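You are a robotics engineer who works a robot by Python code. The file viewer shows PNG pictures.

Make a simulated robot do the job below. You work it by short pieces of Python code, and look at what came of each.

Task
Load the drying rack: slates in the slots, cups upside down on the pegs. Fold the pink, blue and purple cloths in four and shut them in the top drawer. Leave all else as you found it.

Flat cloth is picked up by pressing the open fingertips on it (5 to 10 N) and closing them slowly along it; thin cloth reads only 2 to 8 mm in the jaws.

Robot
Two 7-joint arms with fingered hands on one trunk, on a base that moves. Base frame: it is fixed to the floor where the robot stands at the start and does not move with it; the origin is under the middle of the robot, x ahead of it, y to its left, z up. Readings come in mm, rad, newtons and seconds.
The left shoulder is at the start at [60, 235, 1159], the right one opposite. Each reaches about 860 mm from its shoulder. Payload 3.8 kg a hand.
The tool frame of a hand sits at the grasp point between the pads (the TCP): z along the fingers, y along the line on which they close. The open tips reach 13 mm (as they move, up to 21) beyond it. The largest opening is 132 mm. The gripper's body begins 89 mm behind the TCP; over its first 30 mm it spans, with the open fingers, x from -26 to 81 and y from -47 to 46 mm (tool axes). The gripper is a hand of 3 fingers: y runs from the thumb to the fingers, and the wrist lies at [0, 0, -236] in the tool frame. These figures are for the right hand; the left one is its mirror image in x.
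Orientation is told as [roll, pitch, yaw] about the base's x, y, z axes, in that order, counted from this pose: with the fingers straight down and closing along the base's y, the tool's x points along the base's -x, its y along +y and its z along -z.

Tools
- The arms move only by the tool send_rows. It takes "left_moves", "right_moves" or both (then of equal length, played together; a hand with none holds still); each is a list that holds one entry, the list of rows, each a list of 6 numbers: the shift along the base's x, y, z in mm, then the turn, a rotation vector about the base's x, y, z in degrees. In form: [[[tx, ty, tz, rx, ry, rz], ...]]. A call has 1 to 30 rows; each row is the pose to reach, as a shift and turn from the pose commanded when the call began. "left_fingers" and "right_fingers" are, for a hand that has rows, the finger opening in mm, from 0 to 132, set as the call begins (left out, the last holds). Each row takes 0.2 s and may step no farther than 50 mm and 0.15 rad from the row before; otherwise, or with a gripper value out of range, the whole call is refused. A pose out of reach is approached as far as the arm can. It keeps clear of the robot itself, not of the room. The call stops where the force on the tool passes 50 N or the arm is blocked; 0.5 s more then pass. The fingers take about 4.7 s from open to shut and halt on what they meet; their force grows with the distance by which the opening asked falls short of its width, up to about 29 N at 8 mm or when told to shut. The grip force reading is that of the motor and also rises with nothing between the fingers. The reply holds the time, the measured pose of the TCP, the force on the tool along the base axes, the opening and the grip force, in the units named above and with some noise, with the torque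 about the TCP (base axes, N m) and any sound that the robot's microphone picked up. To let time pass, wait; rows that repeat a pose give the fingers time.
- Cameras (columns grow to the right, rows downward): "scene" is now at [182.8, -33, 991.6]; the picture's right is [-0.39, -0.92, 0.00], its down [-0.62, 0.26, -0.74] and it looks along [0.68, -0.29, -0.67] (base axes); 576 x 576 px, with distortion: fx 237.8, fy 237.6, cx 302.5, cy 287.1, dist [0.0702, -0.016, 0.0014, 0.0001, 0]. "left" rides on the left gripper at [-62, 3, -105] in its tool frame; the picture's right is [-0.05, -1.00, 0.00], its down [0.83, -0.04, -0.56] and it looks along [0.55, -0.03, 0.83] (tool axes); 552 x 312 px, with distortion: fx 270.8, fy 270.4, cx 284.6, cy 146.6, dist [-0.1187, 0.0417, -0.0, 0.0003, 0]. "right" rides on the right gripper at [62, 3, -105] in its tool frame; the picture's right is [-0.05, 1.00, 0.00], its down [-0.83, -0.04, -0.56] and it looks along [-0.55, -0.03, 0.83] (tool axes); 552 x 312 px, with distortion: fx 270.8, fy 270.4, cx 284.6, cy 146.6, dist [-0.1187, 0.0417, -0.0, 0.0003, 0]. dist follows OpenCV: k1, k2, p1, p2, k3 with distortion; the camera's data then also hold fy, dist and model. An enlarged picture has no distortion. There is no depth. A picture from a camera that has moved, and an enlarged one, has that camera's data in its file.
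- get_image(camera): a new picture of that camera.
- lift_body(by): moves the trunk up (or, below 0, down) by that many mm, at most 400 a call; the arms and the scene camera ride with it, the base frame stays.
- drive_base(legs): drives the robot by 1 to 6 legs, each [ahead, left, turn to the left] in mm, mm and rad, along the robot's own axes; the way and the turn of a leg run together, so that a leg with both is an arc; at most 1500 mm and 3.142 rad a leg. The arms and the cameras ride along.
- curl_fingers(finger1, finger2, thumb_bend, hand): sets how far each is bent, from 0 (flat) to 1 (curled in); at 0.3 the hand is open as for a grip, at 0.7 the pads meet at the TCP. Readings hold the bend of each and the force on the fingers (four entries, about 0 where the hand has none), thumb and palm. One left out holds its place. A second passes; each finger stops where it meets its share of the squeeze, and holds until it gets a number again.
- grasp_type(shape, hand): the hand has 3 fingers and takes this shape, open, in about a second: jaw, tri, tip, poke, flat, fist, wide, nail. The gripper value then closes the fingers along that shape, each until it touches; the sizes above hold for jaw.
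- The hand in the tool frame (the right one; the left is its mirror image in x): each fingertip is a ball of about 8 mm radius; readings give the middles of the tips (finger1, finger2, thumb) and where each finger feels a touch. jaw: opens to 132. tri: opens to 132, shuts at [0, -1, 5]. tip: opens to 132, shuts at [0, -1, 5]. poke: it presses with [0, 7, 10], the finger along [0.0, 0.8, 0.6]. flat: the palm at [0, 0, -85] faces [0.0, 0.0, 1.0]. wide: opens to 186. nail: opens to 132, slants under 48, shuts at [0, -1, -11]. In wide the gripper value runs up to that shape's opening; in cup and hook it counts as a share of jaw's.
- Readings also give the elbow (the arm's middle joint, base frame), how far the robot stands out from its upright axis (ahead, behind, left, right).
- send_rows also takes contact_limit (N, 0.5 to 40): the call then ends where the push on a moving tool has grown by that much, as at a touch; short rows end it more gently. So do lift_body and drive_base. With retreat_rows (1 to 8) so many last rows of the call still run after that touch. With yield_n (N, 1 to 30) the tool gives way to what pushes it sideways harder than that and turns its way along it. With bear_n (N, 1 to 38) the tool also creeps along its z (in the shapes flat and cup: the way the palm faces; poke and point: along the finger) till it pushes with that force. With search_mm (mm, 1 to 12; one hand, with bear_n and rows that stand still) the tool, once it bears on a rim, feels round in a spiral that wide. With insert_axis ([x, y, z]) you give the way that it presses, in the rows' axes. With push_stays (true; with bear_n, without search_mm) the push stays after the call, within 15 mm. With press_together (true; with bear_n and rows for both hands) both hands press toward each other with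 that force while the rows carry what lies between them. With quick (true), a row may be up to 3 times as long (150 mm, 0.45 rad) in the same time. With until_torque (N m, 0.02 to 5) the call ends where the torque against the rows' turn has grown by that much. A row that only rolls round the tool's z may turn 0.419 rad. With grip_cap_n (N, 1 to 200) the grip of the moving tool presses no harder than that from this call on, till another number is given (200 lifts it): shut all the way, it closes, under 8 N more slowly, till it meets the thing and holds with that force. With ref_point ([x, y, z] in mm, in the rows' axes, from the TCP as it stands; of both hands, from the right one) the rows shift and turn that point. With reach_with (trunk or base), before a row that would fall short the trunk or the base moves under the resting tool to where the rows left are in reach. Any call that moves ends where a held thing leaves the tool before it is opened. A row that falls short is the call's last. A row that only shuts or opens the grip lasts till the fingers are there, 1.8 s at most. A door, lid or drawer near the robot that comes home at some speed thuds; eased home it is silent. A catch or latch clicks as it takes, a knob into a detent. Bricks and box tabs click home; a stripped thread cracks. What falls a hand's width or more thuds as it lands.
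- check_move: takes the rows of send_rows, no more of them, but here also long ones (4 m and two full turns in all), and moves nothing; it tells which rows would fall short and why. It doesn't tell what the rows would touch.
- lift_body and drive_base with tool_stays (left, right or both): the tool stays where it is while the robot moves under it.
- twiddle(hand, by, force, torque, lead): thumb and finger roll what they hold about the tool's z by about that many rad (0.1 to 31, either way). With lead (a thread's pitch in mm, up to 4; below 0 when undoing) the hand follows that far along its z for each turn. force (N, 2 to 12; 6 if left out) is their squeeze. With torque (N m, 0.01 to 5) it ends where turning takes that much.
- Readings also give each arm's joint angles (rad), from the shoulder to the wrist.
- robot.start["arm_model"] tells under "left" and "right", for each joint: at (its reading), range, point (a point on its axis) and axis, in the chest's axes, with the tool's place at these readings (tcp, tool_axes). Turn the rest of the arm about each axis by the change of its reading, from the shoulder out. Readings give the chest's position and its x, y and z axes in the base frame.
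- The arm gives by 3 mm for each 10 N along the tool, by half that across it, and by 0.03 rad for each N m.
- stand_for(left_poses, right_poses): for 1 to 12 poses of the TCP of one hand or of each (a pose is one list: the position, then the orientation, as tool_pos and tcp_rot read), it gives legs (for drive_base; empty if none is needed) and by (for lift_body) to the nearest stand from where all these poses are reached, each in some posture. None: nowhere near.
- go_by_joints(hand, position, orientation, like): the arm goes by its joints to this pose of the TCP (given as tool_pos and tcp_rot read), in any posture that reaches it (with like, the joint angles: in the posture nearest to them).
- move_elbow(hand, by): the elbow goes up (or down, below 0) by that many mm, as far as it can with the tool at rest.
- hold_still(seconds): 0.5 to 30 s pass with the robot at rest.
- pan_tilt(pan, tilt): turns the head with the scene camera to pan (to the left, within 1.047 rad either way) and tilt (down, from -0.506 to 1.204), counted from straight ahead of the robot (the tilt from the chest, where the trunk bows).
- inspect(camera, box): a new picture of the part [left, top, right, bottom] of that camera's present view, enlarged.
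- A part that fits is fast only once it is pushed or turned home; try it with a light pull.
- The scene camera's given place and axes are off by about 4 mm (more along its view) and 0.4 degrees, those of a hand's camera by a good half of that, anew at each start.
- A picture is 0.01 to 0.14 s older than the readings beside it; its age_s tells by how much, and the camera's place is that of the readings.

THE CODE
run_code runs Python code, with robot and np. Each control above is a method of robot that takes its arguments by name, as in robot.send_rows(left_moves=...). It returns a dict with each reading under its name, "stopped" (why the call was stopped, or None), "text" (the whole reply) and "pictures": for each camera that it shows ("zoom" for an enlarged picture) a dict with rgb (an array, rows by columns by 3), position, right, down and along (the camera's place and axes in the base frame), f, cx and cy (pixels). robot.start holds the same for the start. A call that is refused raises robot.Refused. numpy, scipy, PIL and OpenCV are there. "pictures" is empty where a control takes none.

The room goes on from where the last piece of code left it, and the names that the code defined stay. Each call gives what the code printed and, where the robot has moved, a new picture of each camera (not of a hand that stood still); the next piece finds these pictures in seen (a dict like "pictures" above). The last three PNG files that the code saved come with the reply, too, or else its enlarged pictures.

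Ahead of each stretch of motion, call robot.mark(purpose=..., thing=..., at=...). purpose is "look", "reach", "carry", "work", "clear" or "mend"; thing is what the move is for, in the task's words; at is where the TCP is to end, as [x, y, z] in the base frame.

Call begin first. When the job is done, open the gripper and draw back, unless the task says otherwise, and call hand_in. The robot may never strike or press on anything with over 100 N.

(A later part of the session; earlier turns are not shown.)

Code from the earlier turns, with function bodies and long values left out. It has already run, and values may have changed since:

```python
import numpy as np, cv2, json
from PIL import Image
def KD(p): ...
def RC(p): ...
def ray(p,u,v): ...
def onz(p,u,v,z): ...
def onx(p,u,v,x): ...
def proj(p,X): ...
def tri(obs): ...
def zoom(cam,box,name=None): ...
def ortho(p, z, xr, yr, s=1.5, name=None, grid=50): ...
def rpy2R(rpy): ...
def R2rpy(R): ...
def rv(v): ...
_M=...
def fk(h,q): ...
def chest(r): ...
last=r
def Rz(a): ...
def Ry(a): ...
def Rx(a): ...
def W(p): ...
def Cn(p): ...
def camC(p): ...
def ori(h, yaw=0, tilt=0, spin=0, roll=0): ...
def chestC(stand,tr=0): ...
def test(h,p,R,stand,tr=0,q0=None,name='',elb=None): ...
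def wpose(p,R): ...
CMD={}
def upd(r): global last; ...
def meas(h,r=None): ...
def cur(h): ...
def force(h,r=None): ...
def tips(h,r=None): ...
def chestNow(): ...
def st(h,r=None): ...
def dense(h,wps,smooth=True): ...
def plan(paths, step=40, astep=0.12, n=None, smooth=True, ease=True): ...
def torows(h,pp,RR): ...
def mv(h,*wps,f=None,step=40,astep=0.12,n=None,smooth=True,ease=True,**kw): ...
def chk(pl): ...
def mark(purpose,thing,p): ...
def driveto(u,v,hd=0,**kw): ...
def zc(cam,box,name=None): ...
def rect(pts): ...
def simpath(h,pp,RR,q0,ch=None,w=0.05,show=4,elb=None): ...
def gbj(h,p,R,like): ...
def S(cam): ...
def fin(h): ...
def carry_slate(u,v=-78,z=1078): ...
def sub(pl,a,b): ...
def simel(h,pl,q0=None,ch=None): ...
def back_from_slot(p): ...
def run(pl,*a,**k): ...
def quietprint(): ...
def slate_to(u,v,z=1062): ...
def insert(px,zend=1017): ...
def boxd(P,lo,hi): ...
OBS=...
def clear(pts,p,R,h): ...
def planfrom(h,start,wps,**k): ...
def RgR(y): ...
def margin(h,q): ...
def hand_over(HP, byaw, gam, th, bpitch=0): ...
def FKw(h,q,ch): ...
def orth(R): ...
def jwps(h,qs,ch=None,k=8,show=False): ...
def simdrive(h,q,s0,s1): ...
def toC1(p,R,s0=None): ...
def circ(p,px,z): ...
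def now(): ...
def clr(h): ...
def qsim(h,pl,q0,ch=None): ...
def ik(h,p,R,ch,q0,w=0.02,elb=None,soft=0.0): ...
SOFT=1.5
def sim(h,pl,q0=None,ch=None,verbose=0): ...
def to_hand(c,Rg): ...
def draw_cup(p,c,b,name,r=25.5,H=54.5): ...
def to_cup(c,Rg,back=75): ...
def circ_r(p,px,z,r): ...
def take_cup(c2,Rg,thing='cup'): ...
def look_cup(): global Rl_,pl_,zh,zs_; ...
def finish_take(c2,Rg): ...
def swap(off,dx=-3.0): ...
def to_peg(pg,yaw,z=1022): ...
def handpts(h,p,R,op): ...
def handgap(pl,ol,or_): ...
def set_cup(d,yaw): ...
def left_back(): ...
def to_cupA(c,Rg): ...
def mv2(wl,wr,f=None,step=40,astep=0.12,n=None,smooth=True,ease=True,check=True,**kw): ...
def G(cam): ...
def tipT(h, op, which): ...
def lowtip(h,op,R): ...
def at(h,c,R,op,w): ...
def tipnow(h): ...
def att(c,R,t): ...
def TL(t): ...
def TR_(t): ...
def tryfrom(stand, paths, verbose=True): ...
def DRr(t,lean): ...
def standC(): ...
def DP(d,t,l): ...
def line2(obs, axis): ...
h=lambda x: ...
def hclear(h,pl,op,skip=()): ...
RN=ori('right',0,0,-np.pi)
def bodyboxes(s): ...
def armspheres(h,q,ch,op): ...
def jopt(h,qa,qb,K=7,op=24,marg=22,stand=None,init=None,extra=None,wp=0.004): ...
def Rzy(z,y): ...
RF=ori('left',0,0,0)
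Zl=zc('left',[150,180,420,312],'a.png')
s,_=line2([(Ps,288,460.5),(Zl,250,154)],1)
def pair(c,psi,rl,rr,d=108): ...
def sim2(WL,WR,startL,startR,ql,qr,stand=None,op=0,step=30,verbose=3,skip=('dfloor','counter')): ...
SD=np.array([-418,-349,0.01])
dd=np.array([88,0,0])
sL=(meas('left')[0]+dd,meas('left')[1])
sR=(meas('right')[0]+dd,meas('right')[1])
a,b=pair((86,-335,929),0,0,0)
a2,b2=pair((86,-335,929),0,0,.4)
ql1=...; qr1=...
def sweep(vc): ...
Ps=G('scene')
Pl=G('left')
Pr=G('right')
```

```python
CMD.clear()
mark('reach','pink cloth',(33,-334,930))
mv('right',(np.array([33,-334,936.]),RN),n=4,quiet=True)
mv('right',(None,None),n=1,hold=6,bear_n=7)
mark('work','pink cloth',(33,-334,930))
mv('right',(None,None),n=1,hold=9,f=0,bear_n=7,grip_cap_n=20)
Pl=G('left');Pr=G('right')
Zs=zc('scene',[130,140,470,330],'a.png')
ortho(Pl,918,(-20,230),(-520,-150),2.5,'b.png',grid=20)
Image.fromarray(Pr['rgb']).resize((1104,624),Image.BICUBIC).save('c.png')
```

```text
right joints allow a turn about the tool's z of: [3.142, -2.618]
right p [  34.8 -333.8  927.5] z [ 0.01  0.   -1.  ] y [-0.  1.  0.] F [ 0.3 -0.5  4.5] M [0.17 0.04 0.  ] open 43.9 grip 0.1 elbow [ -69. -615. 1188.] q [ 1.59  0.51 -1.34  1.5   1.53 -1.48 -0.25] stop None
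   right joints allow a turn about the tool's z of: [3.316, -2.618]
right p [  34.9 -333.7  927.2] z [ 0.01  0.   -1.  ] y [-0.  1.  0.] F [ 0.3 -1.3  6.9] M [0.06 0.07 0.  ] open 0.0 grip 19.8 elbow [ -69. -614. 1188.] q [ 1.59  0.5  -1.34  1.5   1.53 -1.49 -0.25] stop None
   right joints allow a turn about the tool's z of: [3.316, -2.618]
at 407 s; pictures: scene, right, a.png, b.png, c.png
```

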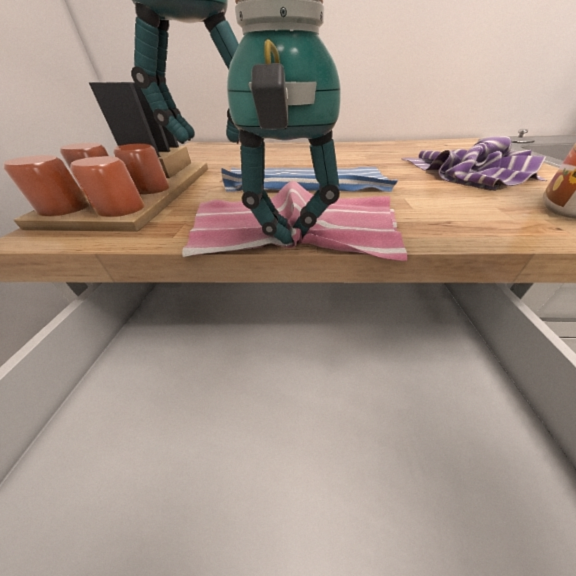

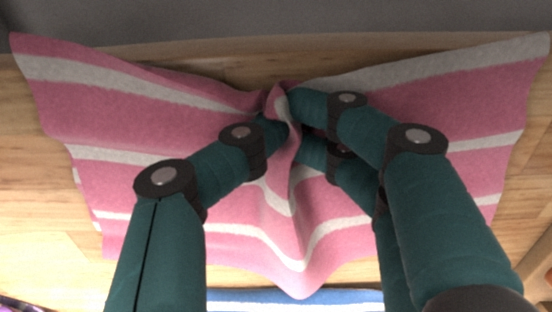

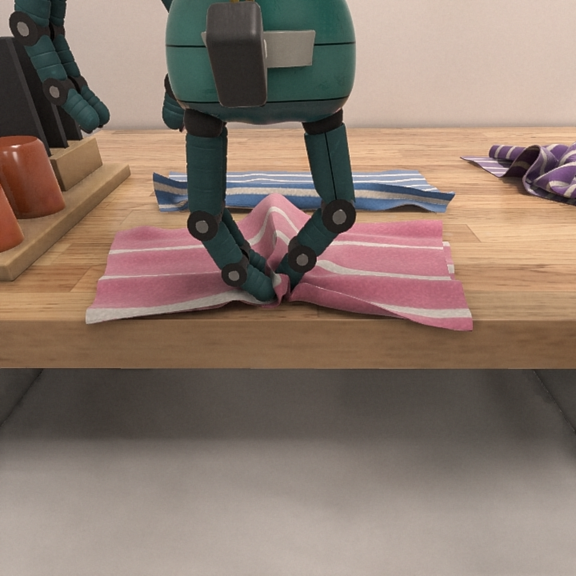

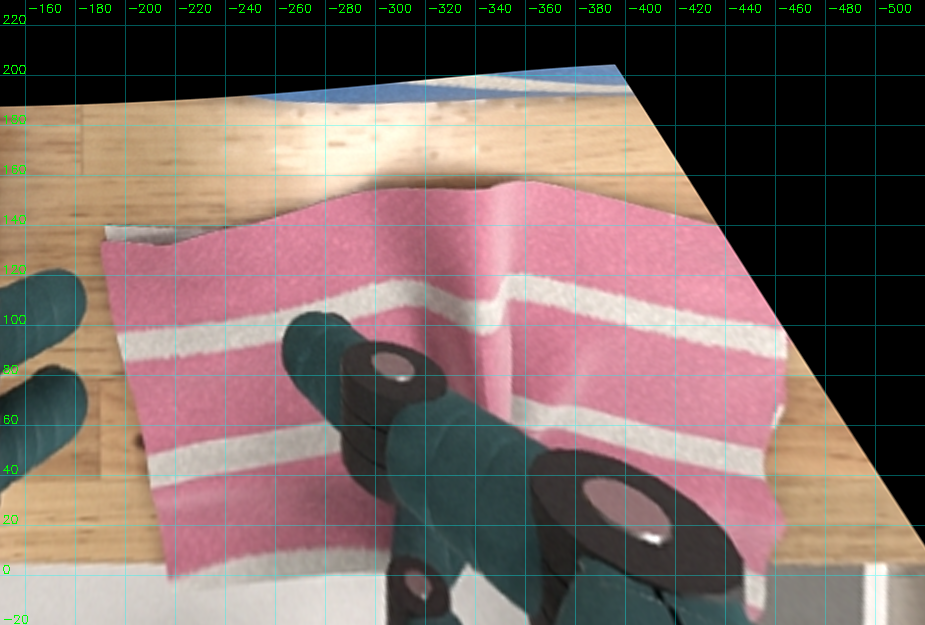

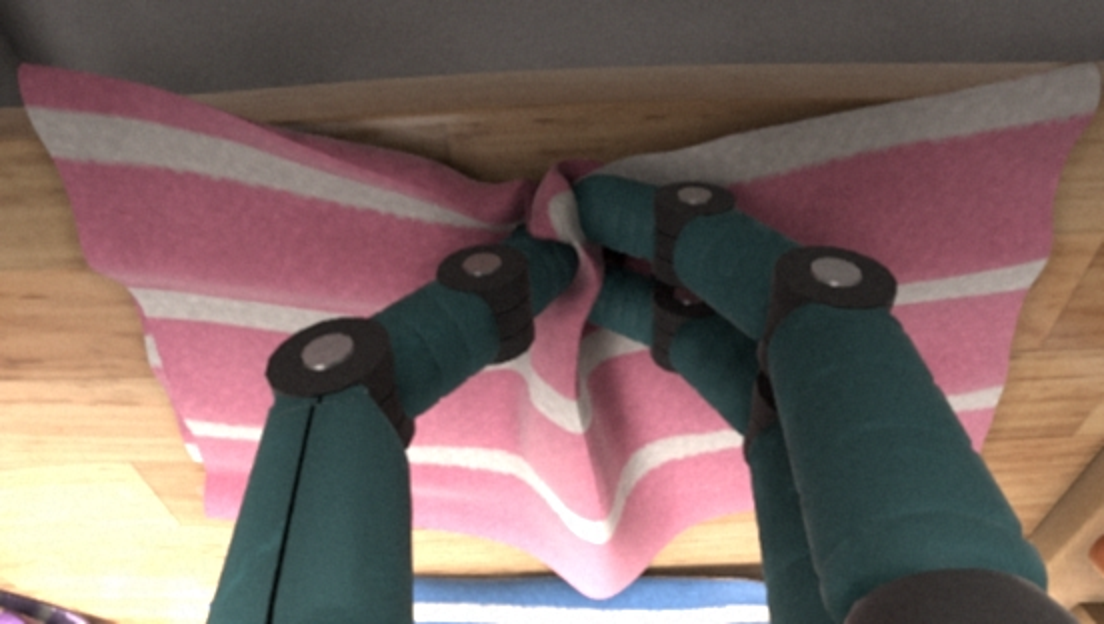

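```python
CMD.clear()
pr=meas('right')[0]
WR=[(pr+[0,0,4],Rx(.25)@RN),(pr+[0,0,6],Rx(.4)@RN),(pr+[0,0,6],Rx(.4)@RN)]
WL=[(np.array([140,-255,1003.]),RF),(np.array([138,-320,975.]),RF),(np.array([138,-330,942.]),RF)]
pl=plan({'left':WL,'right':WR},step=25);t=chk(pl);assert 'every row' in t
mark('reach','pink cloth',(138,-330,930))
mv2(WL,WR,step=25)
Pl=G('left');Pr=G('right')
Zs=zc('scene',[130,140,470,330],'a.png')
Image.fromarray(Pl['rgb']).resize((1104,624),Image.BICUBIC).save('b.png')
ortho(Pl,918,(20,200),(-490,-170),2.5,'c.png',grid=20);
```

```text
every row is in reach
left fingertips at the last pose, as now bent (base frame): [[576.0, -175.0, 944.0], [552.0, -171.0, 945.0], [555.0, -233.0, 946.0]]
right fingertips at the last pose, as now bent (base frame): [[445.0, -183.0, 927.0], [468.0, -187.0, 927.0], [455.0, -198.0, 922.0]]
left p [ 138.5 -329.9  950.2] z [ 0.01  0.   -1.  ] y [-0.  1.  0.] F [-0.3  0.1 -0.1] M [ 0.   -0.07  0.01] open 43.6 grip 0.1 elbow [ -75. -128. 1250.] q [ 1.84  0.41 -1.73  0.99 -1.18  1.31 -0.71] stop None
right p [  34.3 -333.5  929.8] z [-0.01  0.39 -0.92] y [-0.    0.92  0.39] F [-0.2 -1.3  2.2] M [ 0.11 -0.07 -0.05] open 0.0 grip 20.5 elbow [ -91. -696. 1148.] q [ 1.38  0.7  -1.17  1.67  1.57 -1.21 -0.37] stop None
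   left joints allow a turn about the tool's z of: [2.269, -4.014] | right joints allow a turn about the tool's z of: [3.316, -2.618]
at 410 s; pictures: scene, right, left, a.png, b.png, c.png
```

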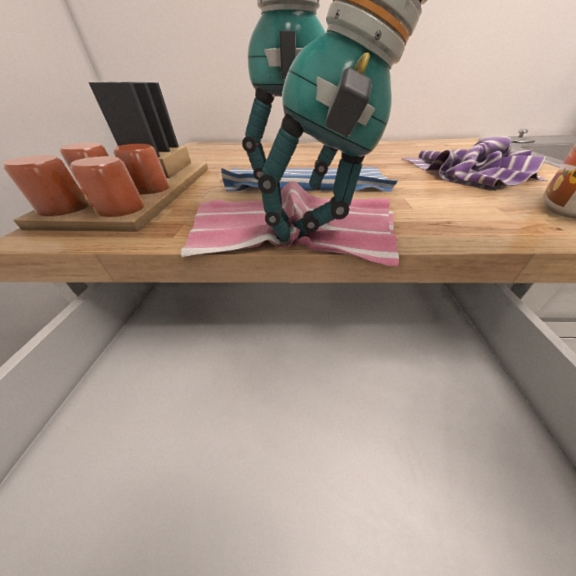

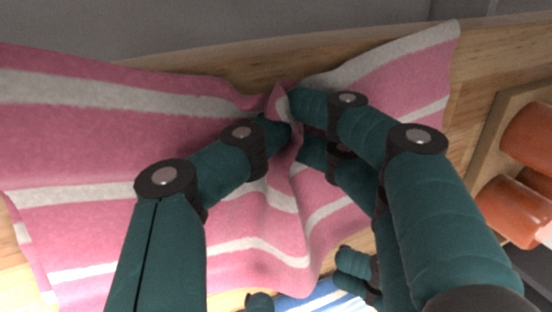

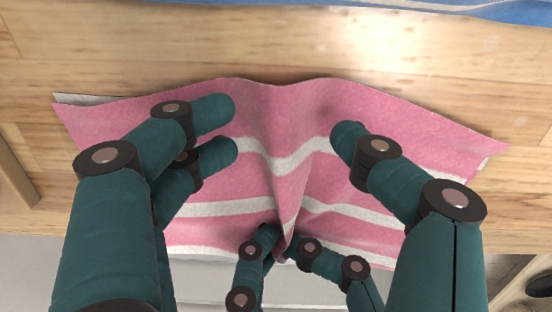

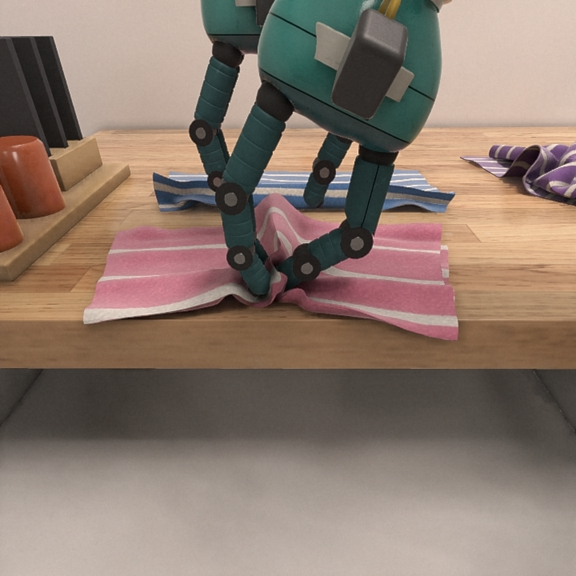

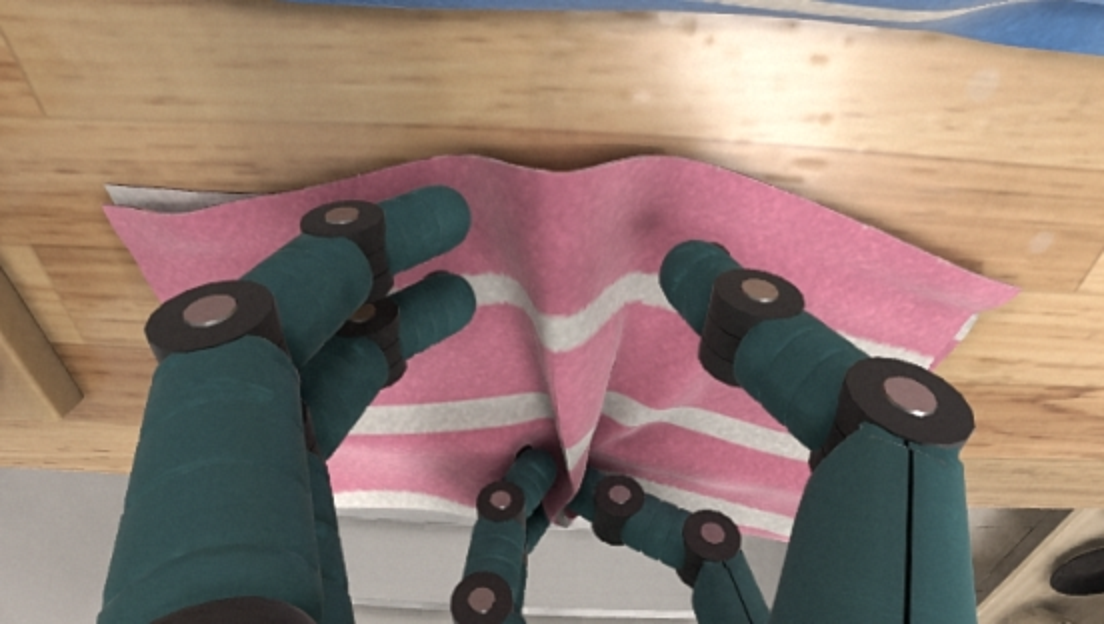

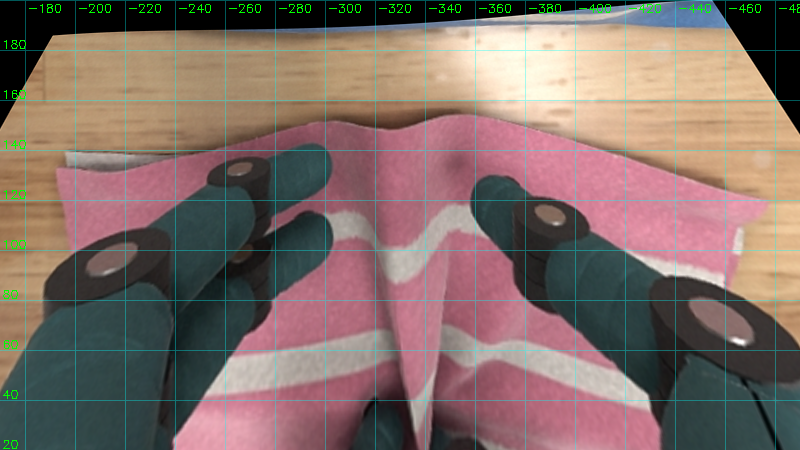

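```python
CMD.clear()
mv('left',(np.array([136,-329,933.]),RF),n=3,f=36,quiet=True)
mv('left',(None,None),n=1,hold=5,bear_n=7)
mark('work','pink cloth',(136,-329,929))
mv('left',(None,None),n=1,hold=8,f=0,bear_n=7,grip_cap_n=20)
st('right')
Pl=G('left');Pr=G('right')
Image.fromarray(Pl['rgb']).resize((1104,624),Image.BICUBIC).save('b.png')
Image.fromarray(Pr['rgb']).resize((1104,624),Image.BICUBIC).save('c.png')
```

```text
left joints allow a turn about the tool's z of: [2.269, -4.014]
left p [ 135.4 -329.2  928. ] z [ 0.01 -0.   -1.  ] y [-0.  1. -0.] F [-0.8  0.2  9.1] M [ 0.14 -0.02  0.  ] open 36.3 grip 0.0 elbow [ -73. -127. 1238.] q [ 1.8   0.4  -1.73  0.99 -1.19  1.28 -0.71] stop None
   left joints allow a turn about the tool's z of: [2.269, -4.014]
left p [ 135.8 -330.3  928.4] z [ 0.   -0.01 -1.  ] y [ 0.    1.   -0.01] F [-0.5 -0.7  7.3] M [-0.02 -0.03 -0.01] open 0.0 grip 20.1 elbow [ -73. -127. 1237.] q [ 1.8   0.4  -1.73  0.99 -1.19  1.28 -0.71] stop None
   left joints allow a turn about the tool's z of: [2.269, -4.014]
right p [  33.4 -333.9  929.6] z [-0.01  0.39 -0.92] y [-0.    0.92  0.39] F [ 0.1 -0.5  2.5] M [ 0.1  -0.06 -0.03] open 0.0 grip 20.1 elbow [ -91. -696. 1148.] q [ 1.38  0.71 -1.17  1.67  1.57 -1.22 -0.37] stop None
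at 417 s; pictures: scene, left, b.png, c.png
```

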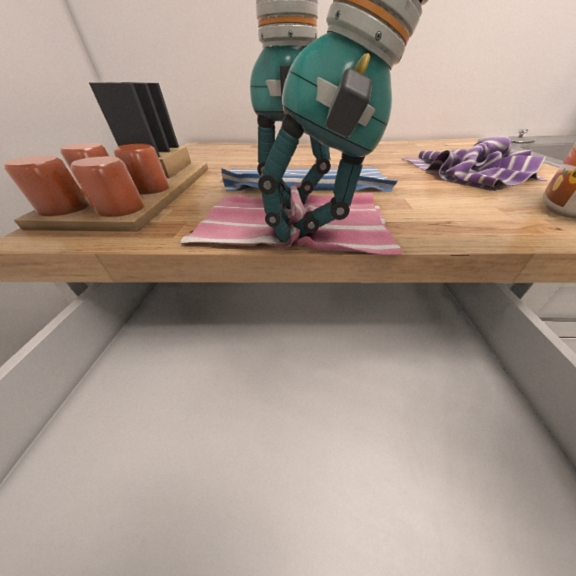

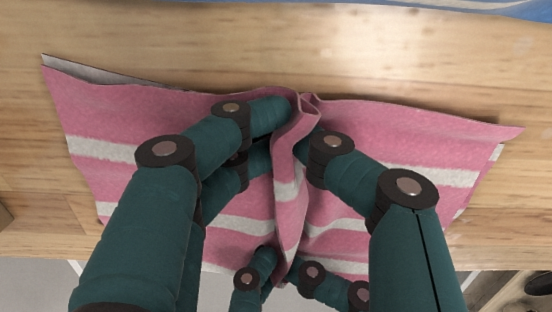

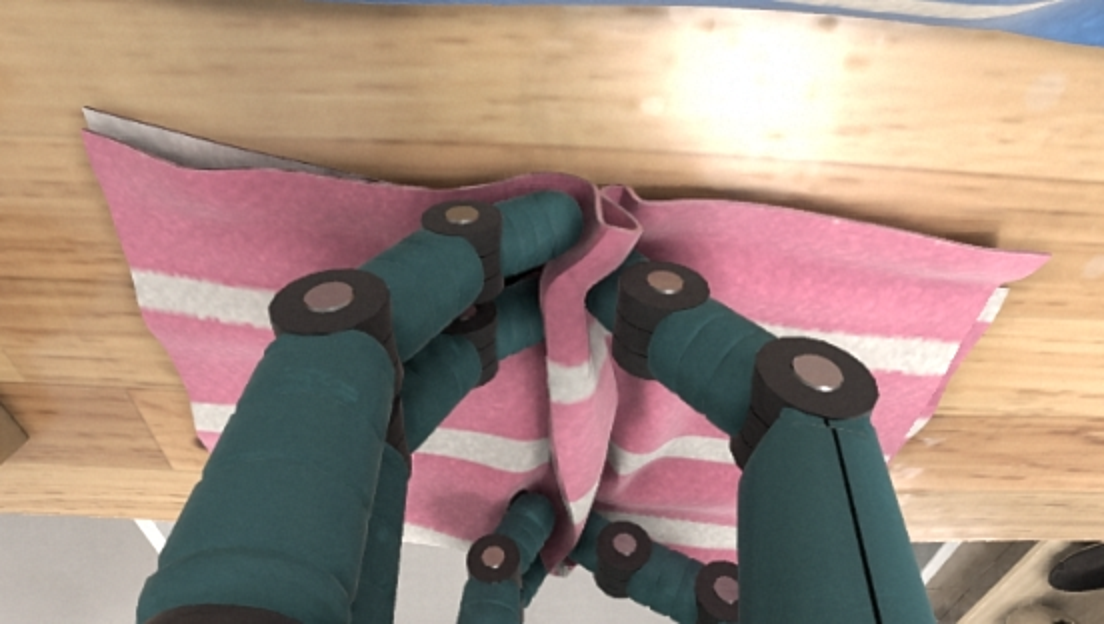

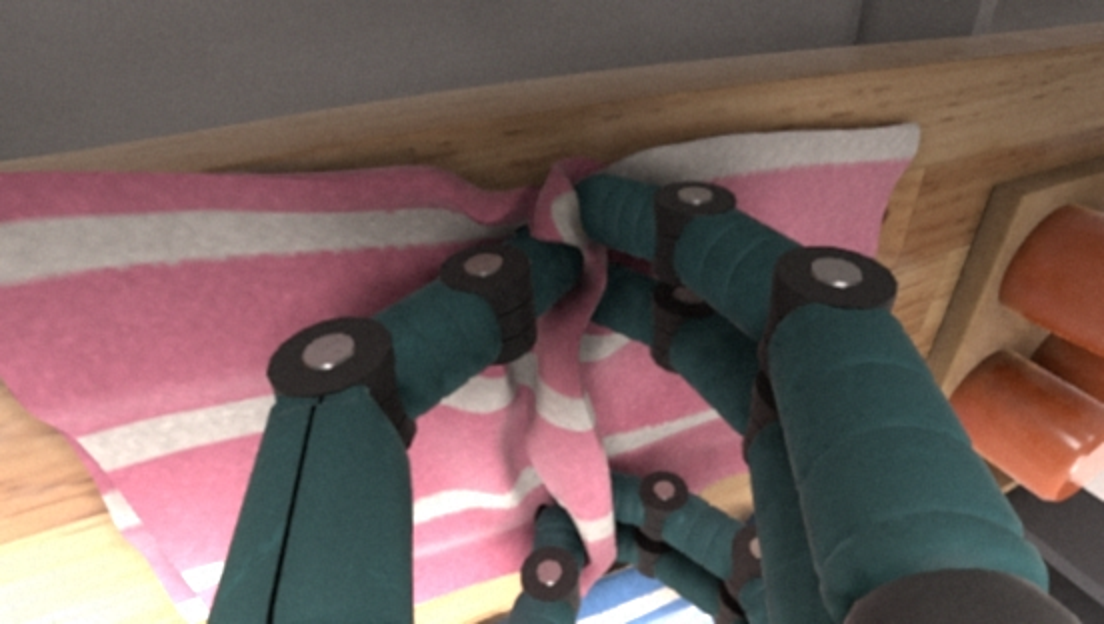

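```python
def pair(c,psi,rl,rr,d=103,a=0.07):
    c=np.array(c,float);e=Rz(psi)@np.array([d/2,0,0])
    return (c+e,Rz(psi)@Ry(a)@Rx(rl)@RF),(c-e,Rz(psi)@Ry(-a)@Rx(rr)@RN)
def carry(c0,vc,d=103):
    H=np.pi/2
    return [pair((c0[0]-3,c0[1],1000),0.03,0,.4,d,.02),pair((c0[0]-25,c0[1]+(vc-c0[1])*.05,1072),.25,.08,.42,d,.05),pair((-65,(vc+c0[1])/2,1062),1.0,.28,.46,d),pair((-165,vc,985),H,.5,.52,d),pair((-205,vc,925),H,.57,.57,d)]
def lay(vc,zf=765,d=103):
    H=np.pi/2
    return [pair((-207,vc,zf+138),H,.57,.57,d),pair((-172,vc,zf+98),H,.45,.45,d),pair((-115,vc,zf+47),H,.28,.28,d),pair((-72,vc,zf+22),H,.12,.12,d)]
CMD.clear();c0=(meas('left')[0]+meas('right')[0])/2
P_=carry(c0,-178)+lay(-178);WL=[x[0] for x in P_];WR=[x[1] for x in P_]
_,_,pl=sim2(WL,WR,meas('left'),meas('right'),last['left_joint angles'],last['right_joint angles'])
chk(pl)
```

```text
0 [ 136. -330.  942.] e0 gap 18 body 141 lhead obs 46 rcab mar 0.70 lJ6 el [ -75. -127. 1245.] [ -91. -697. 1155.]
3 [ 129. -328. 1026.] e0 gap 22 body 139 rhead obs 106 rbottletop mar 0.53 lJ6 el [ -83. -132. 1288.] [ -88. -699. 1197.]
6 [  96. -302. 1072.] e0 gap 25 body 125 rhead obs 112 rbottletop mar 0.42 lJ6 el [ -94. -111. 1324.] [ -89. -699. 1213.]
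9 [  34. -259. 1069.] e0 gap 24 body 104 rhead obs 114 rbottletop mar 0.47 lJ6 el [-111.  -55. 1349.] [ -83. -682. 1203.]
12 [ -36. -213. 1062.] e0 gap 25 body 77 rhead obs 109 rbottletop mar 0.44 rJ6 el [-140.    1. 1368.] [ -75. -650. 1194.]
15 [ -99. -162. 1038.] e0 gap 25 body 46 rhead obs 67 lwall mar 0.40 rJ6 el [-170.   57. 1363.] [ -69. -596. 1178.]
18 [-158. -127.  992.] e0 gap 22 body 23 rhead obs 24 lwall mar 0.37 rJ6 el [-196.  100. 1343.] [ -75. -543. 1152.]
21 [-205. -126.  927.] e0 gap 21 body 4 rhead obs 24 lwall mar 0.29 lJ4 el [-177.  100. 1311.] [ -85. -542. 1106.]
24 [-169. -126.  860.] e0 gap 22 body 39 rhead obs 35 ldleft mar 0.38 lJ4 el [-152.   85. 1282.] [ -90. -542. 1091.]
27 [-108. -126.  807.] e0 gap 23 body 65 rhead obs 27 ldleft mar 0.36 lJ3 el [-134.   69. 1259.] [ -92. -537. 1086.]
29 [ -72. -126.  787.] e0 gap 24 body 66 rhead obs 23 ldleft mar 0.34 lJ3 el [-127.   61. 1252.] [ -93. -534. 1087.]
ALL e0 gap 18 body 4 rhead obs 20 lwall mar 0.29 lJ4 [ 1.73  0.99 -2.22  1.95 -1.47  0.68  1.1 ] [ 1.38  0.17 -1.44  1.37  1.4  -1.32 -1.68]
every row is in reach
left fingertips at the last pose, as now bent (base frame): [[377.0, 43.0, 778.0], [373.0, 20.0, 780.0], [389.0, 29.0, 778.0]]
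right fingertips at the last pose, as now bent (base frame): [[360.0, -83.0, 782.0], [362.0, -60.0, 783.0], [375.0, -74.0, 782.0]]
at 417 s; pictures: scene
```

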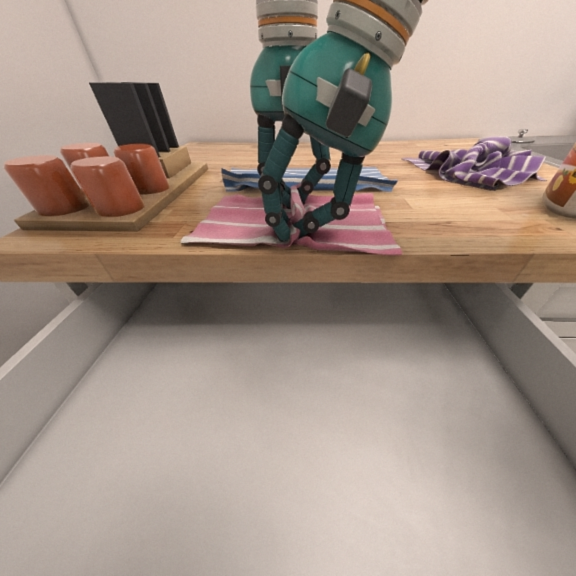

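```python
VC=-200;P_=carry(c0,VC);WL=[x[0] for x in P_];WR=[x[1] for x in P_]
mark('carry','pink cloth',(-205,VC,925))
_,_,pl=sim2(WL,WR,meas('left'),meas('right'),last['left_joint angles'],last['right_joint angles'],step=26,verbose=2)
k=int(np.argmin(np.abs(pl['left'][0][:,0]+110)))+1;print(k,len(pl['left'][0]))
run(sub(pl,0,k));print(last['stands out'])
Pl=G('left');Pr=G('right');Ps=G('scene')
Image.fromarray(Ps['rgb']).resize((1152,1152),Image.BICUBIC).save('a.png')
Image.fromarray(Pl['rgb']).resize((1104,624),Image.BICUBIC).save('b.png')
Image.fromarray(Pr['rgb']).resize((1104,624),Image.BICUBIC).save('c.png')
```

```text
0 [ 136. -330.  940.] e0 gap 18 body 141 lhead obs 44 rcab mar 0.71 lJ6 el [ -75. -127. 1244.] [ -91. -697. 1154.]
2 [ 134. -331.  987.] e0 gap 21 body 141 rhead obs 90 rcab mar 0.62 lJ6 el [ -79. -128. 1268.] [ -89. -699. 1178.]
4 [ 126. -326. 1039.] e0 gap 22 body 137 rhead obs 107 rbottletop mar 0.50 lJ6 el [ -85. -132. 1295.] [ -89. -700. 1203.]
6 [ 108. -312. 1072.] e0 gap 25 body 128 rhead obs 112 rbottletop mar 0.43 lJ6 el [ -92. -123. 1318.] [ -90. -702. 1216.]
8 [  78. -292. 1071.] e0 gap 24 body 119 rhead obs 112 rbottletop mar 0.43 lJ6 el [ -98.  -97. 1331.] [ -88. -697. 1209.]
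10 [  35. -266. 1069.] e0 gap 24 body 104 rhead obs 115 rbottletop mar 0.46 lJ6 el [-110.  -61. 1348.] [ -84. -687. 1203.]
12 [ -11. -238. 1065.] e0 gap 24 body 90 rhead obs 111 rbottletop mar 0.46 rJ6 el [-126.  -26. 1362.] [ -80. -672. 1197.]
14 [ -51. -214. 1059.] e0 gap 25 body 69 rhead obs 109 rbottletop mar 0.42 rJ6 el [-142.    4. 1369.] [ -75. -651. 1190.]
16 [ -89. -187. 1044.] e0 gap 25 body 51 rhead obs 88 lwall mar 0.40 rJ6 el [-158.   36. 1367.] [ -71. -622. 1180.]
18 [-126. -162. 1019.] e0 gap 24 body 34 rhead obs 58 lwall mar 0.38 rJ6 el [-173.   66. 1358.] [ -70. -589. 1165.]
20 [-159. -149.  991.] e0 gap 22 body 16 rhead obs 38 lwall mar 0.36 rJ6 el [-183.   86. 1346.] [ -73. -564. 1149.]
22 [-187. -148.  957.] e0 gap 21 body -6 rhead obs 37 lwall mar 0.31 lJ4 el [-174.   87. 1330.] [ -78. -562. 1125.]
24 [-205. -148.  925.] e0 gap 21 body -12 rhead obs 42 lwall mar 0.30 lJ4 el [-161.   82. 1311.] [ -84. -564. 1102.]
ALL e0 gap 18 body -15 rhead obs 36 lwall mar 0.30 lJ4 [ 1.93  1.14 -2.13  2.22 -0.93  1.08  0.93] [ 1.38  0.27 -1.2   1.69  1.84 -1.56 -1.49]
18 25
left p [-109.5 -173.  1025.5] z [-0.39  0.01 -0.92] y [-0.88  0.28  0.37] F [-0.1 -0.3  0. ] M [ 0.   -0.02 -0.01] open 0.0 grip 20.0 elbow [-166.   58. 1356.] q [ 2.1   1.11 -1.93  2.   -0.84  1.36  0.7 ] stop None
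right p [-131.6 -274.  1029.4] z [-0.43  0.17 -0.89] y [-0.86  0.21  0.46] F [ 0.2 -0.1  0.8] M [ 0.06 -0.1  -0.07] open 0.0 grip 20.1 elbow [ -69. -605. 1172.] q [ 1.53  0.45 -1.03  1.7   1.95 -1.62 -1.28] stop None
   left joints allow a turn about the tool's z of: [4.014, -2.618] | right joints allow a turn about the tool's z of: [4.887, -1.745]
[460.0, 280.0, 480.0, 320.0]
at 421 s; pictures: scene, right, left, a.png, b.png, c.png
```

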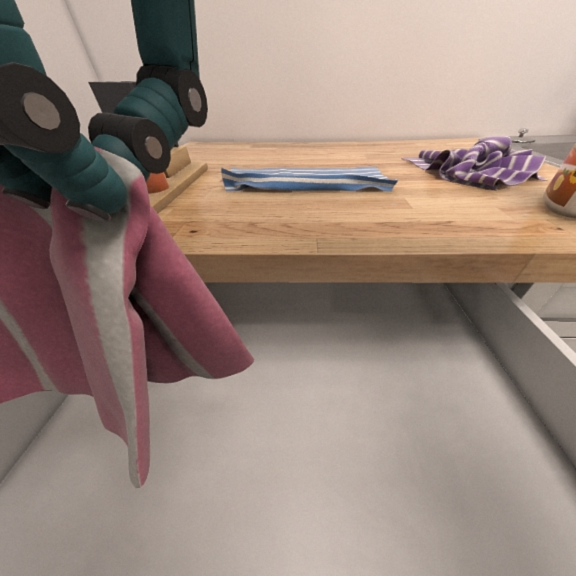

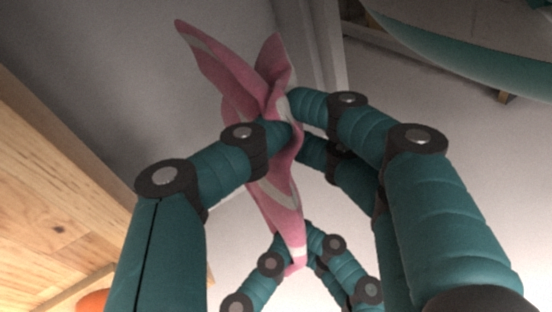

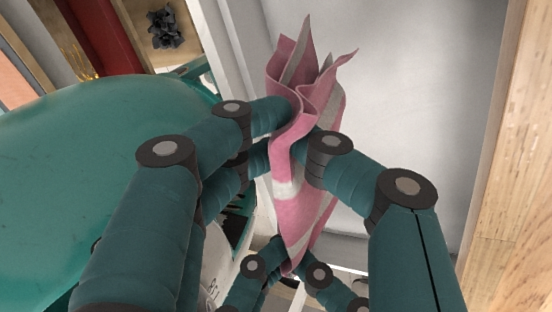

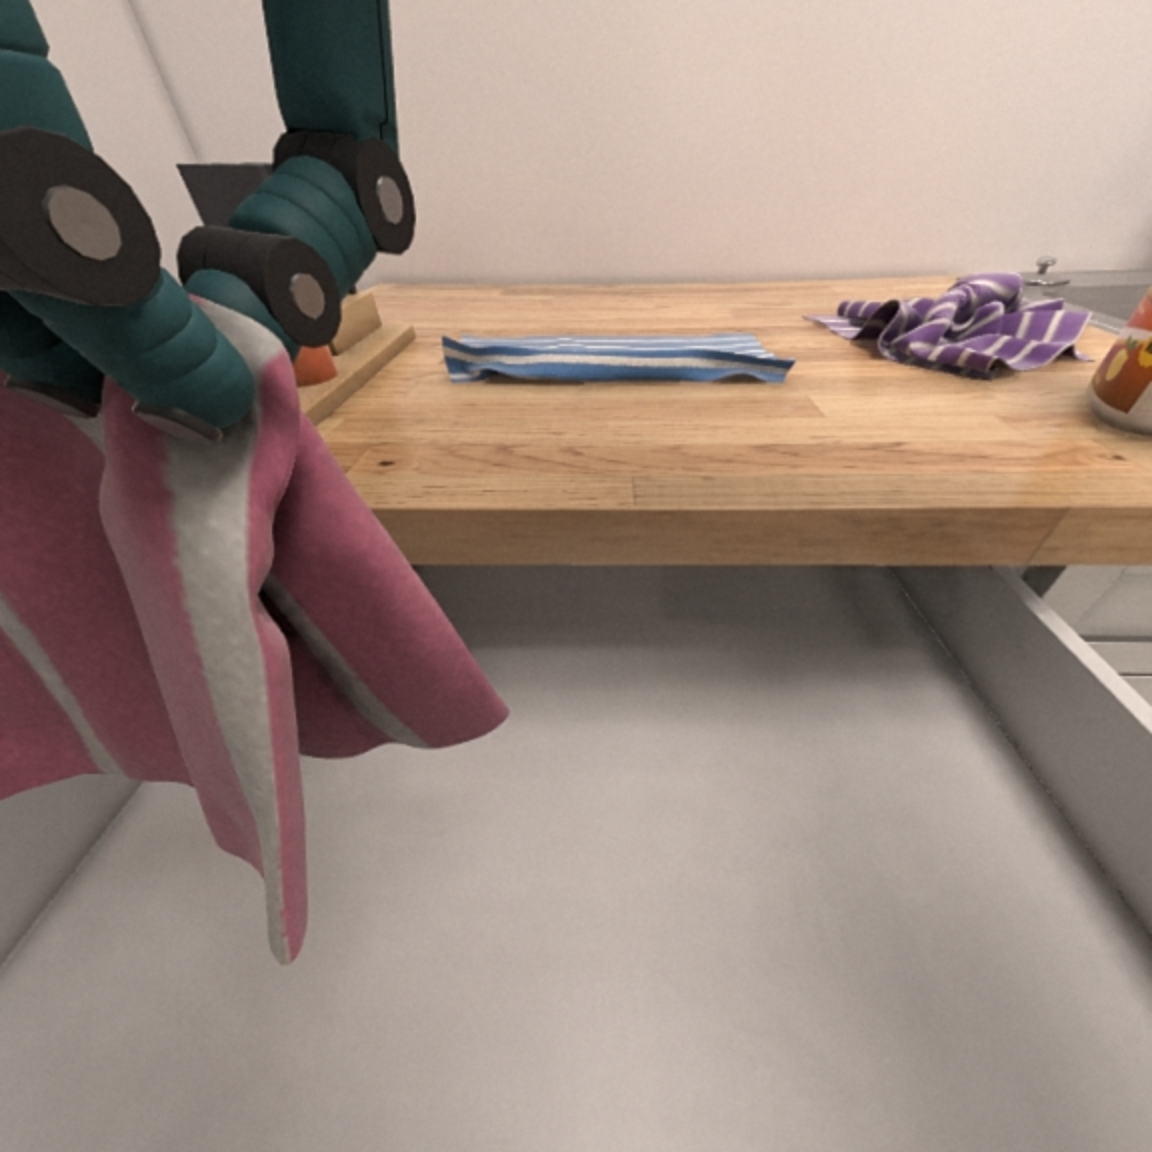

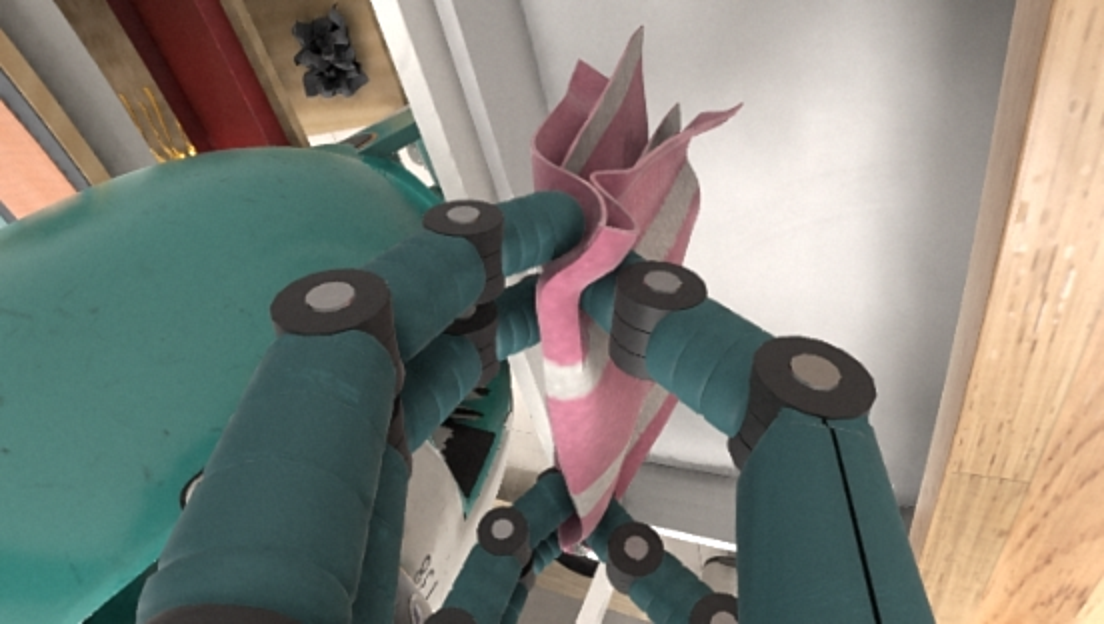

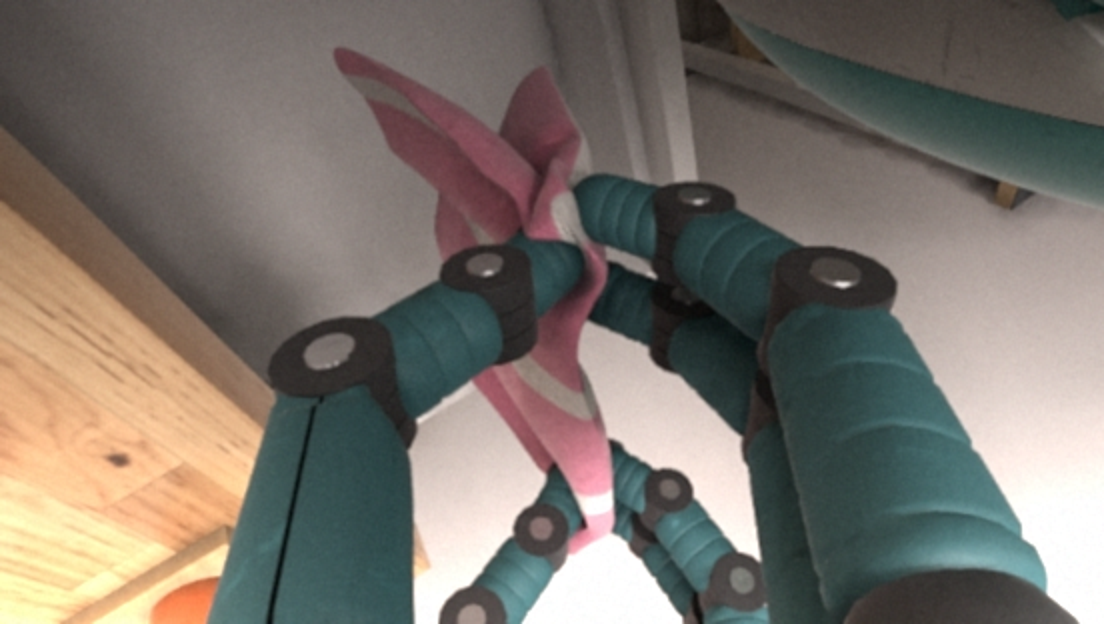

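```python
h=lambda x:x/2-.25
print('right far',tri([(Ps,h(508),h(712)),(Pr,h(335),h(47))]))
print('right near',tri([(Ps,h(287),h(963)),(Pr,h(543),h(68))]))
for px in ((582,60),(643,27),(678,103),(742,103)): print(px,onz(Pl,h(px[0]),h(px[1]),900).round(0))
print('floor right junction',line2([(Ps,h(1000),h(735)),(Ps,h(1140),h(925)),(Pl,h(650),h(462)),(Pl,h(730),h(475))],0))
print('wall top',line2([(Ps,h(1050),h(630)),(Ps,h(1140),h(722)),(Pl,h(650),h(512)),(Pl,h(730),h(528))],0))
```

```text
right far (array([-113.77, -308.43,  893.67]), [0.6, 0.6])
right near (array([-188.2 , -266.78,  897.63]), [0.1, 0.1])
(582, 60) [-152. -153.  900.]
(643, 27) [-124. -144.  900.]
(678, 103) [-114. -176.  900.]
(742, 103) [ -89. -178.  900.]
floor right junction (array([-612.8,  756.6]), array([-0.8,  0.8, -0. ,  0. ]))
wall top (array([-689.7,  773. ]), array([ 0.2, -0.2, -0. ,  0. ]))
at 421 s; pictures: none, as the robot has not moved
```

```python
OBS['dfloor']=([-260,-618,740],[30,-58,758]);OBS['counter']=([2,-2000,870],[630,0,917]);OBS['cab']=([27,-2000,0],[630,-625,880])
H=np.pi/2
def lay(vc,zf=760,d=103):
    return [pair((-165,vc,980),H,.52,.54,d),pair((-194,vc,zf+158),H,.58,.58,d),pair((-186,vc,zf+124),H,.53,.53,d),pair((-148,vc,zf+105),H,.42,.42,d),pair((-105,vc,zf+62),H,.25,.25,d),pair((-74,vc,zf+34),H,.1,.1,d),pair((-56,vc,zf+26),H,0,0,d)]
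P_=lay(VC);WL=[x[0] for x in P_];WR=[x[1] for x in P_];CMD.clear()
_,_,pl=sim2(WL,WR,meas('left'),meas('right'),last['left_joint angles'],last['right_joint angles'],step=20,verbose=2,skip=('dfloor',))
t=chk(pl);assert 'every row' in t
mark('carry','pink cloth',(-56,VC,786))
run(pl);print(last['stands out'])
Pl=G('left');Pr=G('right');Ps=G('scene')
Zs=zc('scene',[20,280,320,560],'a.png')
Image.fromarray(Pl['rgb']).resize((1104,624),Image.BICUBIC).save('b.png')
Image.fromarray(Pr['rgb']).resize((1104,624),Image.BICUBIC).save('c.png')
```

```text
0 [-117. -169. 1021.] e0 gap 25 body 37 rhead obs 60 lwall mar 0.38 rJ6 el [-169.   64. 1355.] [ -69. -598. 1169.]
2 [-146. -154. 1001.] e0 gap 23 body 23 rhead obs 43 lwall mar 0.37 rJ6 el [-177.   81. 1346.] [ -71. -574. 1154.]
4 [-168. -148.  976.] e0 gap 21 body 9 rhead obs 36 lwall mar 0.36 rJ6 el [-177.   88. 1334.] [ -74. -561. 1137.]
6 [-188. -148.  944.] e0 gap 21 body -6 rhead obs 38 lwall mar 0.33 lJ4 el [-166.   86. 1317.] [ -79. -563. 1114.]
8 [-193. -148.  908.] e0 gap 21 body 5 rhead obs 44 lwall mar 0.35 lJ4 el [-152.   80. 1297.] [ -85. -564. 1095.]
10 [-179. -148.  878.] e0 gap 22 body 28 rhead obs 50 lwall mar 0.38 lJ4 el [-143.   74. 1285.] [ -87. -564. 1088.]
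12 [-144. -148.  862.] e0 gap 22 body 54 rhead obs 56 lwall mar 0.43 lJ3 el [-138.   68. 1282.] [ -85. -563. 1094.]
14 [-119. -148.  837.] e0 gap 23 body 72 rhead obs 43 rcounter mar 0.41 lJ3 el [-131.   61. 1273.] [ -86. -562. 1092.]
16 [ -93. -148.  810.] e0 gap 23 body 76 rhead obs 25 rcounter mar 0.37 lJ3 el [-124.   53. 1264.] [ -88. -561. 1088.]
18 [ -65. -148.  789.] e0 gap 24 body 74 rhead obs 13 rcounter mar 0.34 lJ3 el [-118.   47. 1255.] [ -88. -559. 1087.]
19 [ -56. -148.  786.] e0 gap 24 body 73 rhead obs 10 rcounter mar 0.34 lJ3 el [-118.   47. 1253.] [ -88. -558. 1088.]
ALL e0 gap 21 body -11 rhead obs 10 rcounter mar 0.33 lJ4 [ 1.75  0.94 -2.23  2.   -1.72  0.63  1.38] [ 1.36  0.25 -1.45  1.5   1.25 -1.31 -1.58]
every row is in reach
left fingertips at the last pose, as now bent (base frame): [[393.0, 18.0, 783.0], [388.0, -6.0, 785.0], [403.0, 4.0, 785.0]]
right fingertips at the last pose, as now bent (base frame): [[374.0, -108.0, 783.0], [377.0, -84.0, 785.0], [388.0, -98.0, 785.0]]
left p [ -54.4 -148.1  788.7] z [ 0.   -0.07 -1.  ] y [-1.  0. -0.] F [-0.3 -0.1 -0.1] M [ 0.02 -0.05  0.01] open 0.0 grip 20.1 elbow [-124.   58. 1246.] q [ 1.71  0.98 -2.16  2.   -1.73  0.68  1.36] stop None
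right p [ -54.2 -252.1  788.2] z [-0.    0.07 -1.  ] y [-1. -0.  0.] F [-0.   0.1  0. ] M [ 0.03  0.01 -0.01] open 0.0 grip 20.1 elbow [ -87. -558. 1089.] q [ 1.37  0.25 -1.45  1.5   1.26 -1.31 -1.59] stop None
   left joints allow a turn about the tool's z of: [4.363, -1.745] | right joints allow a turn about the tool's z of: [5.236, -1.396]
[410.0, 280.0, 480.0, 310.0]
at 428 s; pictures: scene, right, left, a.png, b.png, c.png
```

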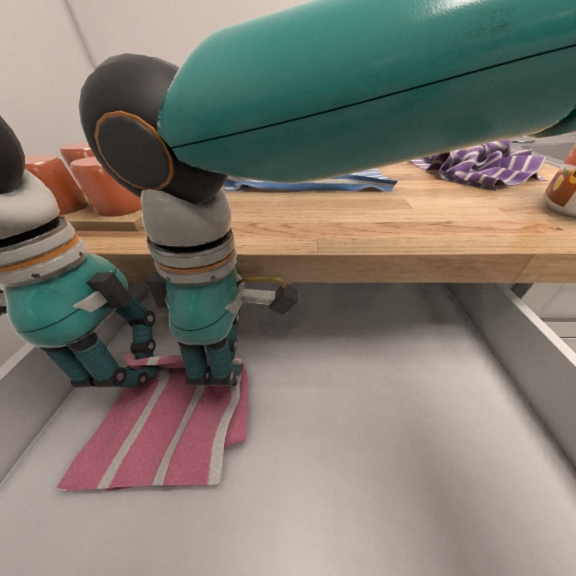

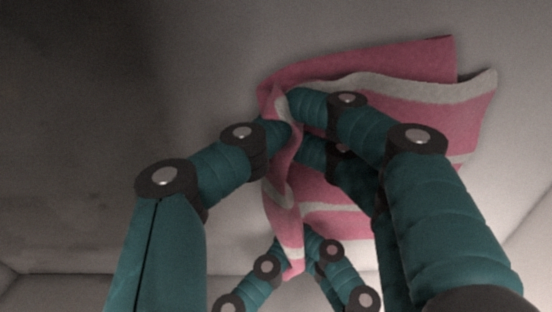

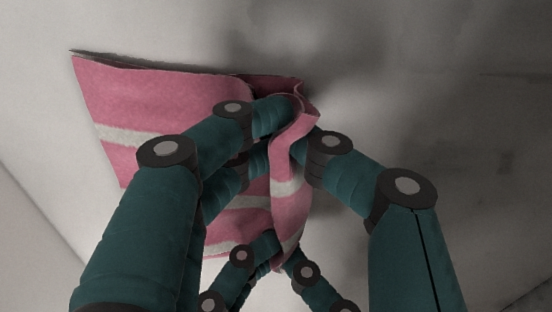

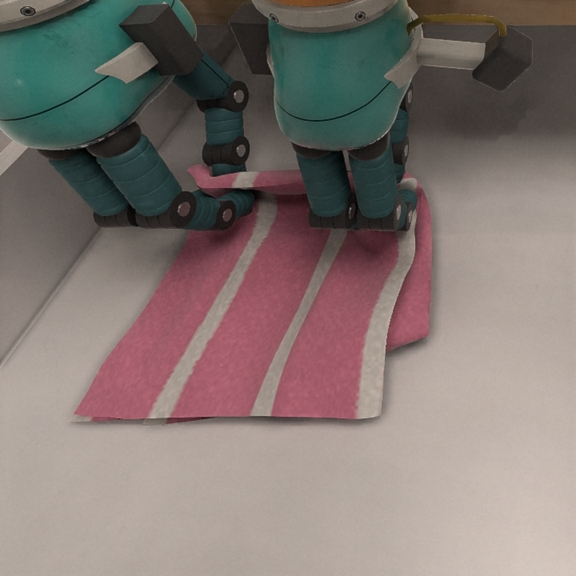

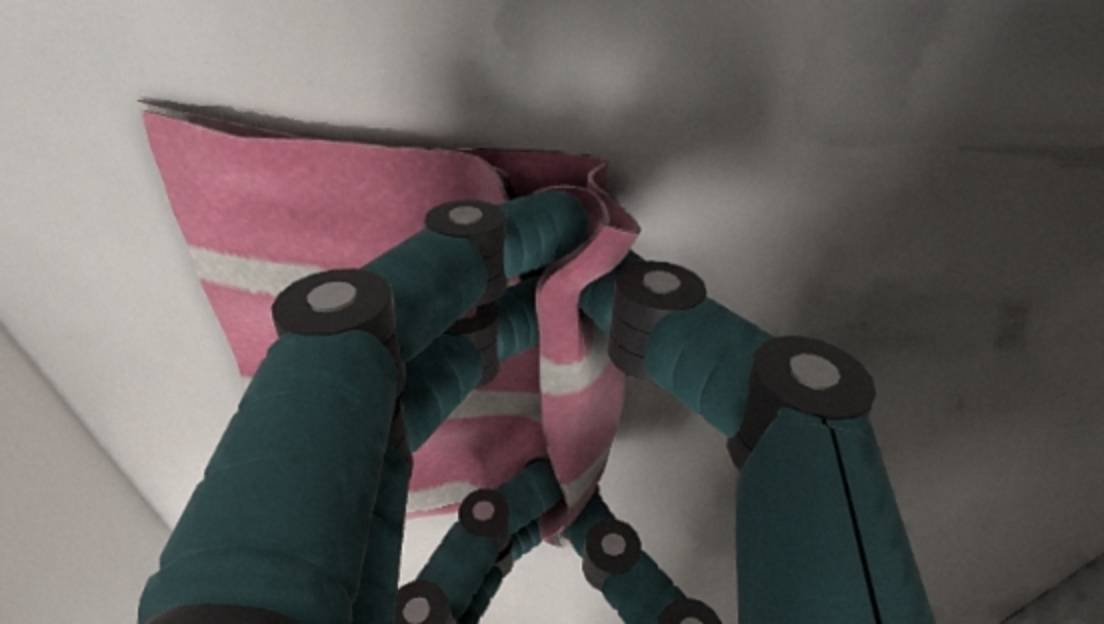

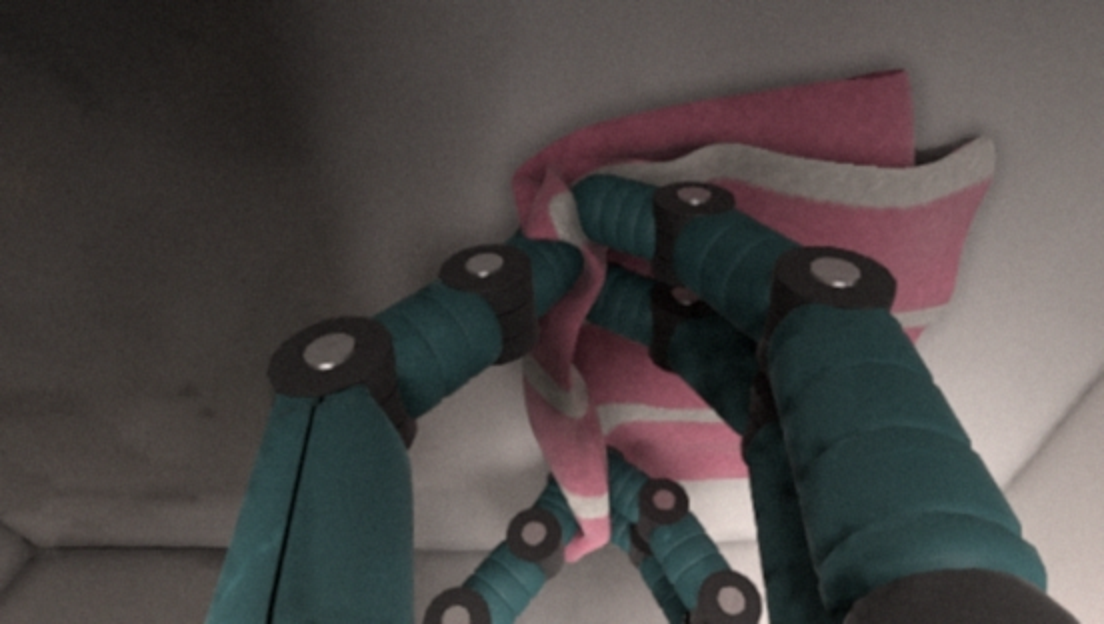

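```python
print('top right',tri([(Zs,380,416),(Pr,h(992),h(141))]))
print('bottom right',tri([(Zs,428,339),(Pr,h(904),h(69))]))
print('left top',tri([(Zs,76,414),(Pl,h(144),h(113))]))
print('left 2nd',tri([(Zs,69,422),(Pl,h(138),h(99))]))
ortho(Zs,762,(-230,20),(-330,-70),3,'a.png',grid=20)
Image.fromarray(np.clip(ortho(Pr,762,(-230,20),(-330,-70),3,None,grid=20)*1.7,0,255).astype(np.uint8)).save('b.png')
Image.fromarray(np.clip(ortho(Pl,762,(-230,20),(-330,-70),3,None,grid=20)*1.7,0,255).astype(np.uint8)).save('c.png')
```

```text
top right (array([-162.63, -269.13,  763.97]), [0.5, 0.5])
bottom right (array([-131.04, -287.7 ,  768.22]), [0.1, 0.1])
left top (array([-162.13, -124.07,  764.11]), [1.5, 1.5])
left 2nd (array([-164.56, -121.32,  761.59]), [1.7, 1.7])
at 428 s; pictures: a.png, b.png, c.png
```

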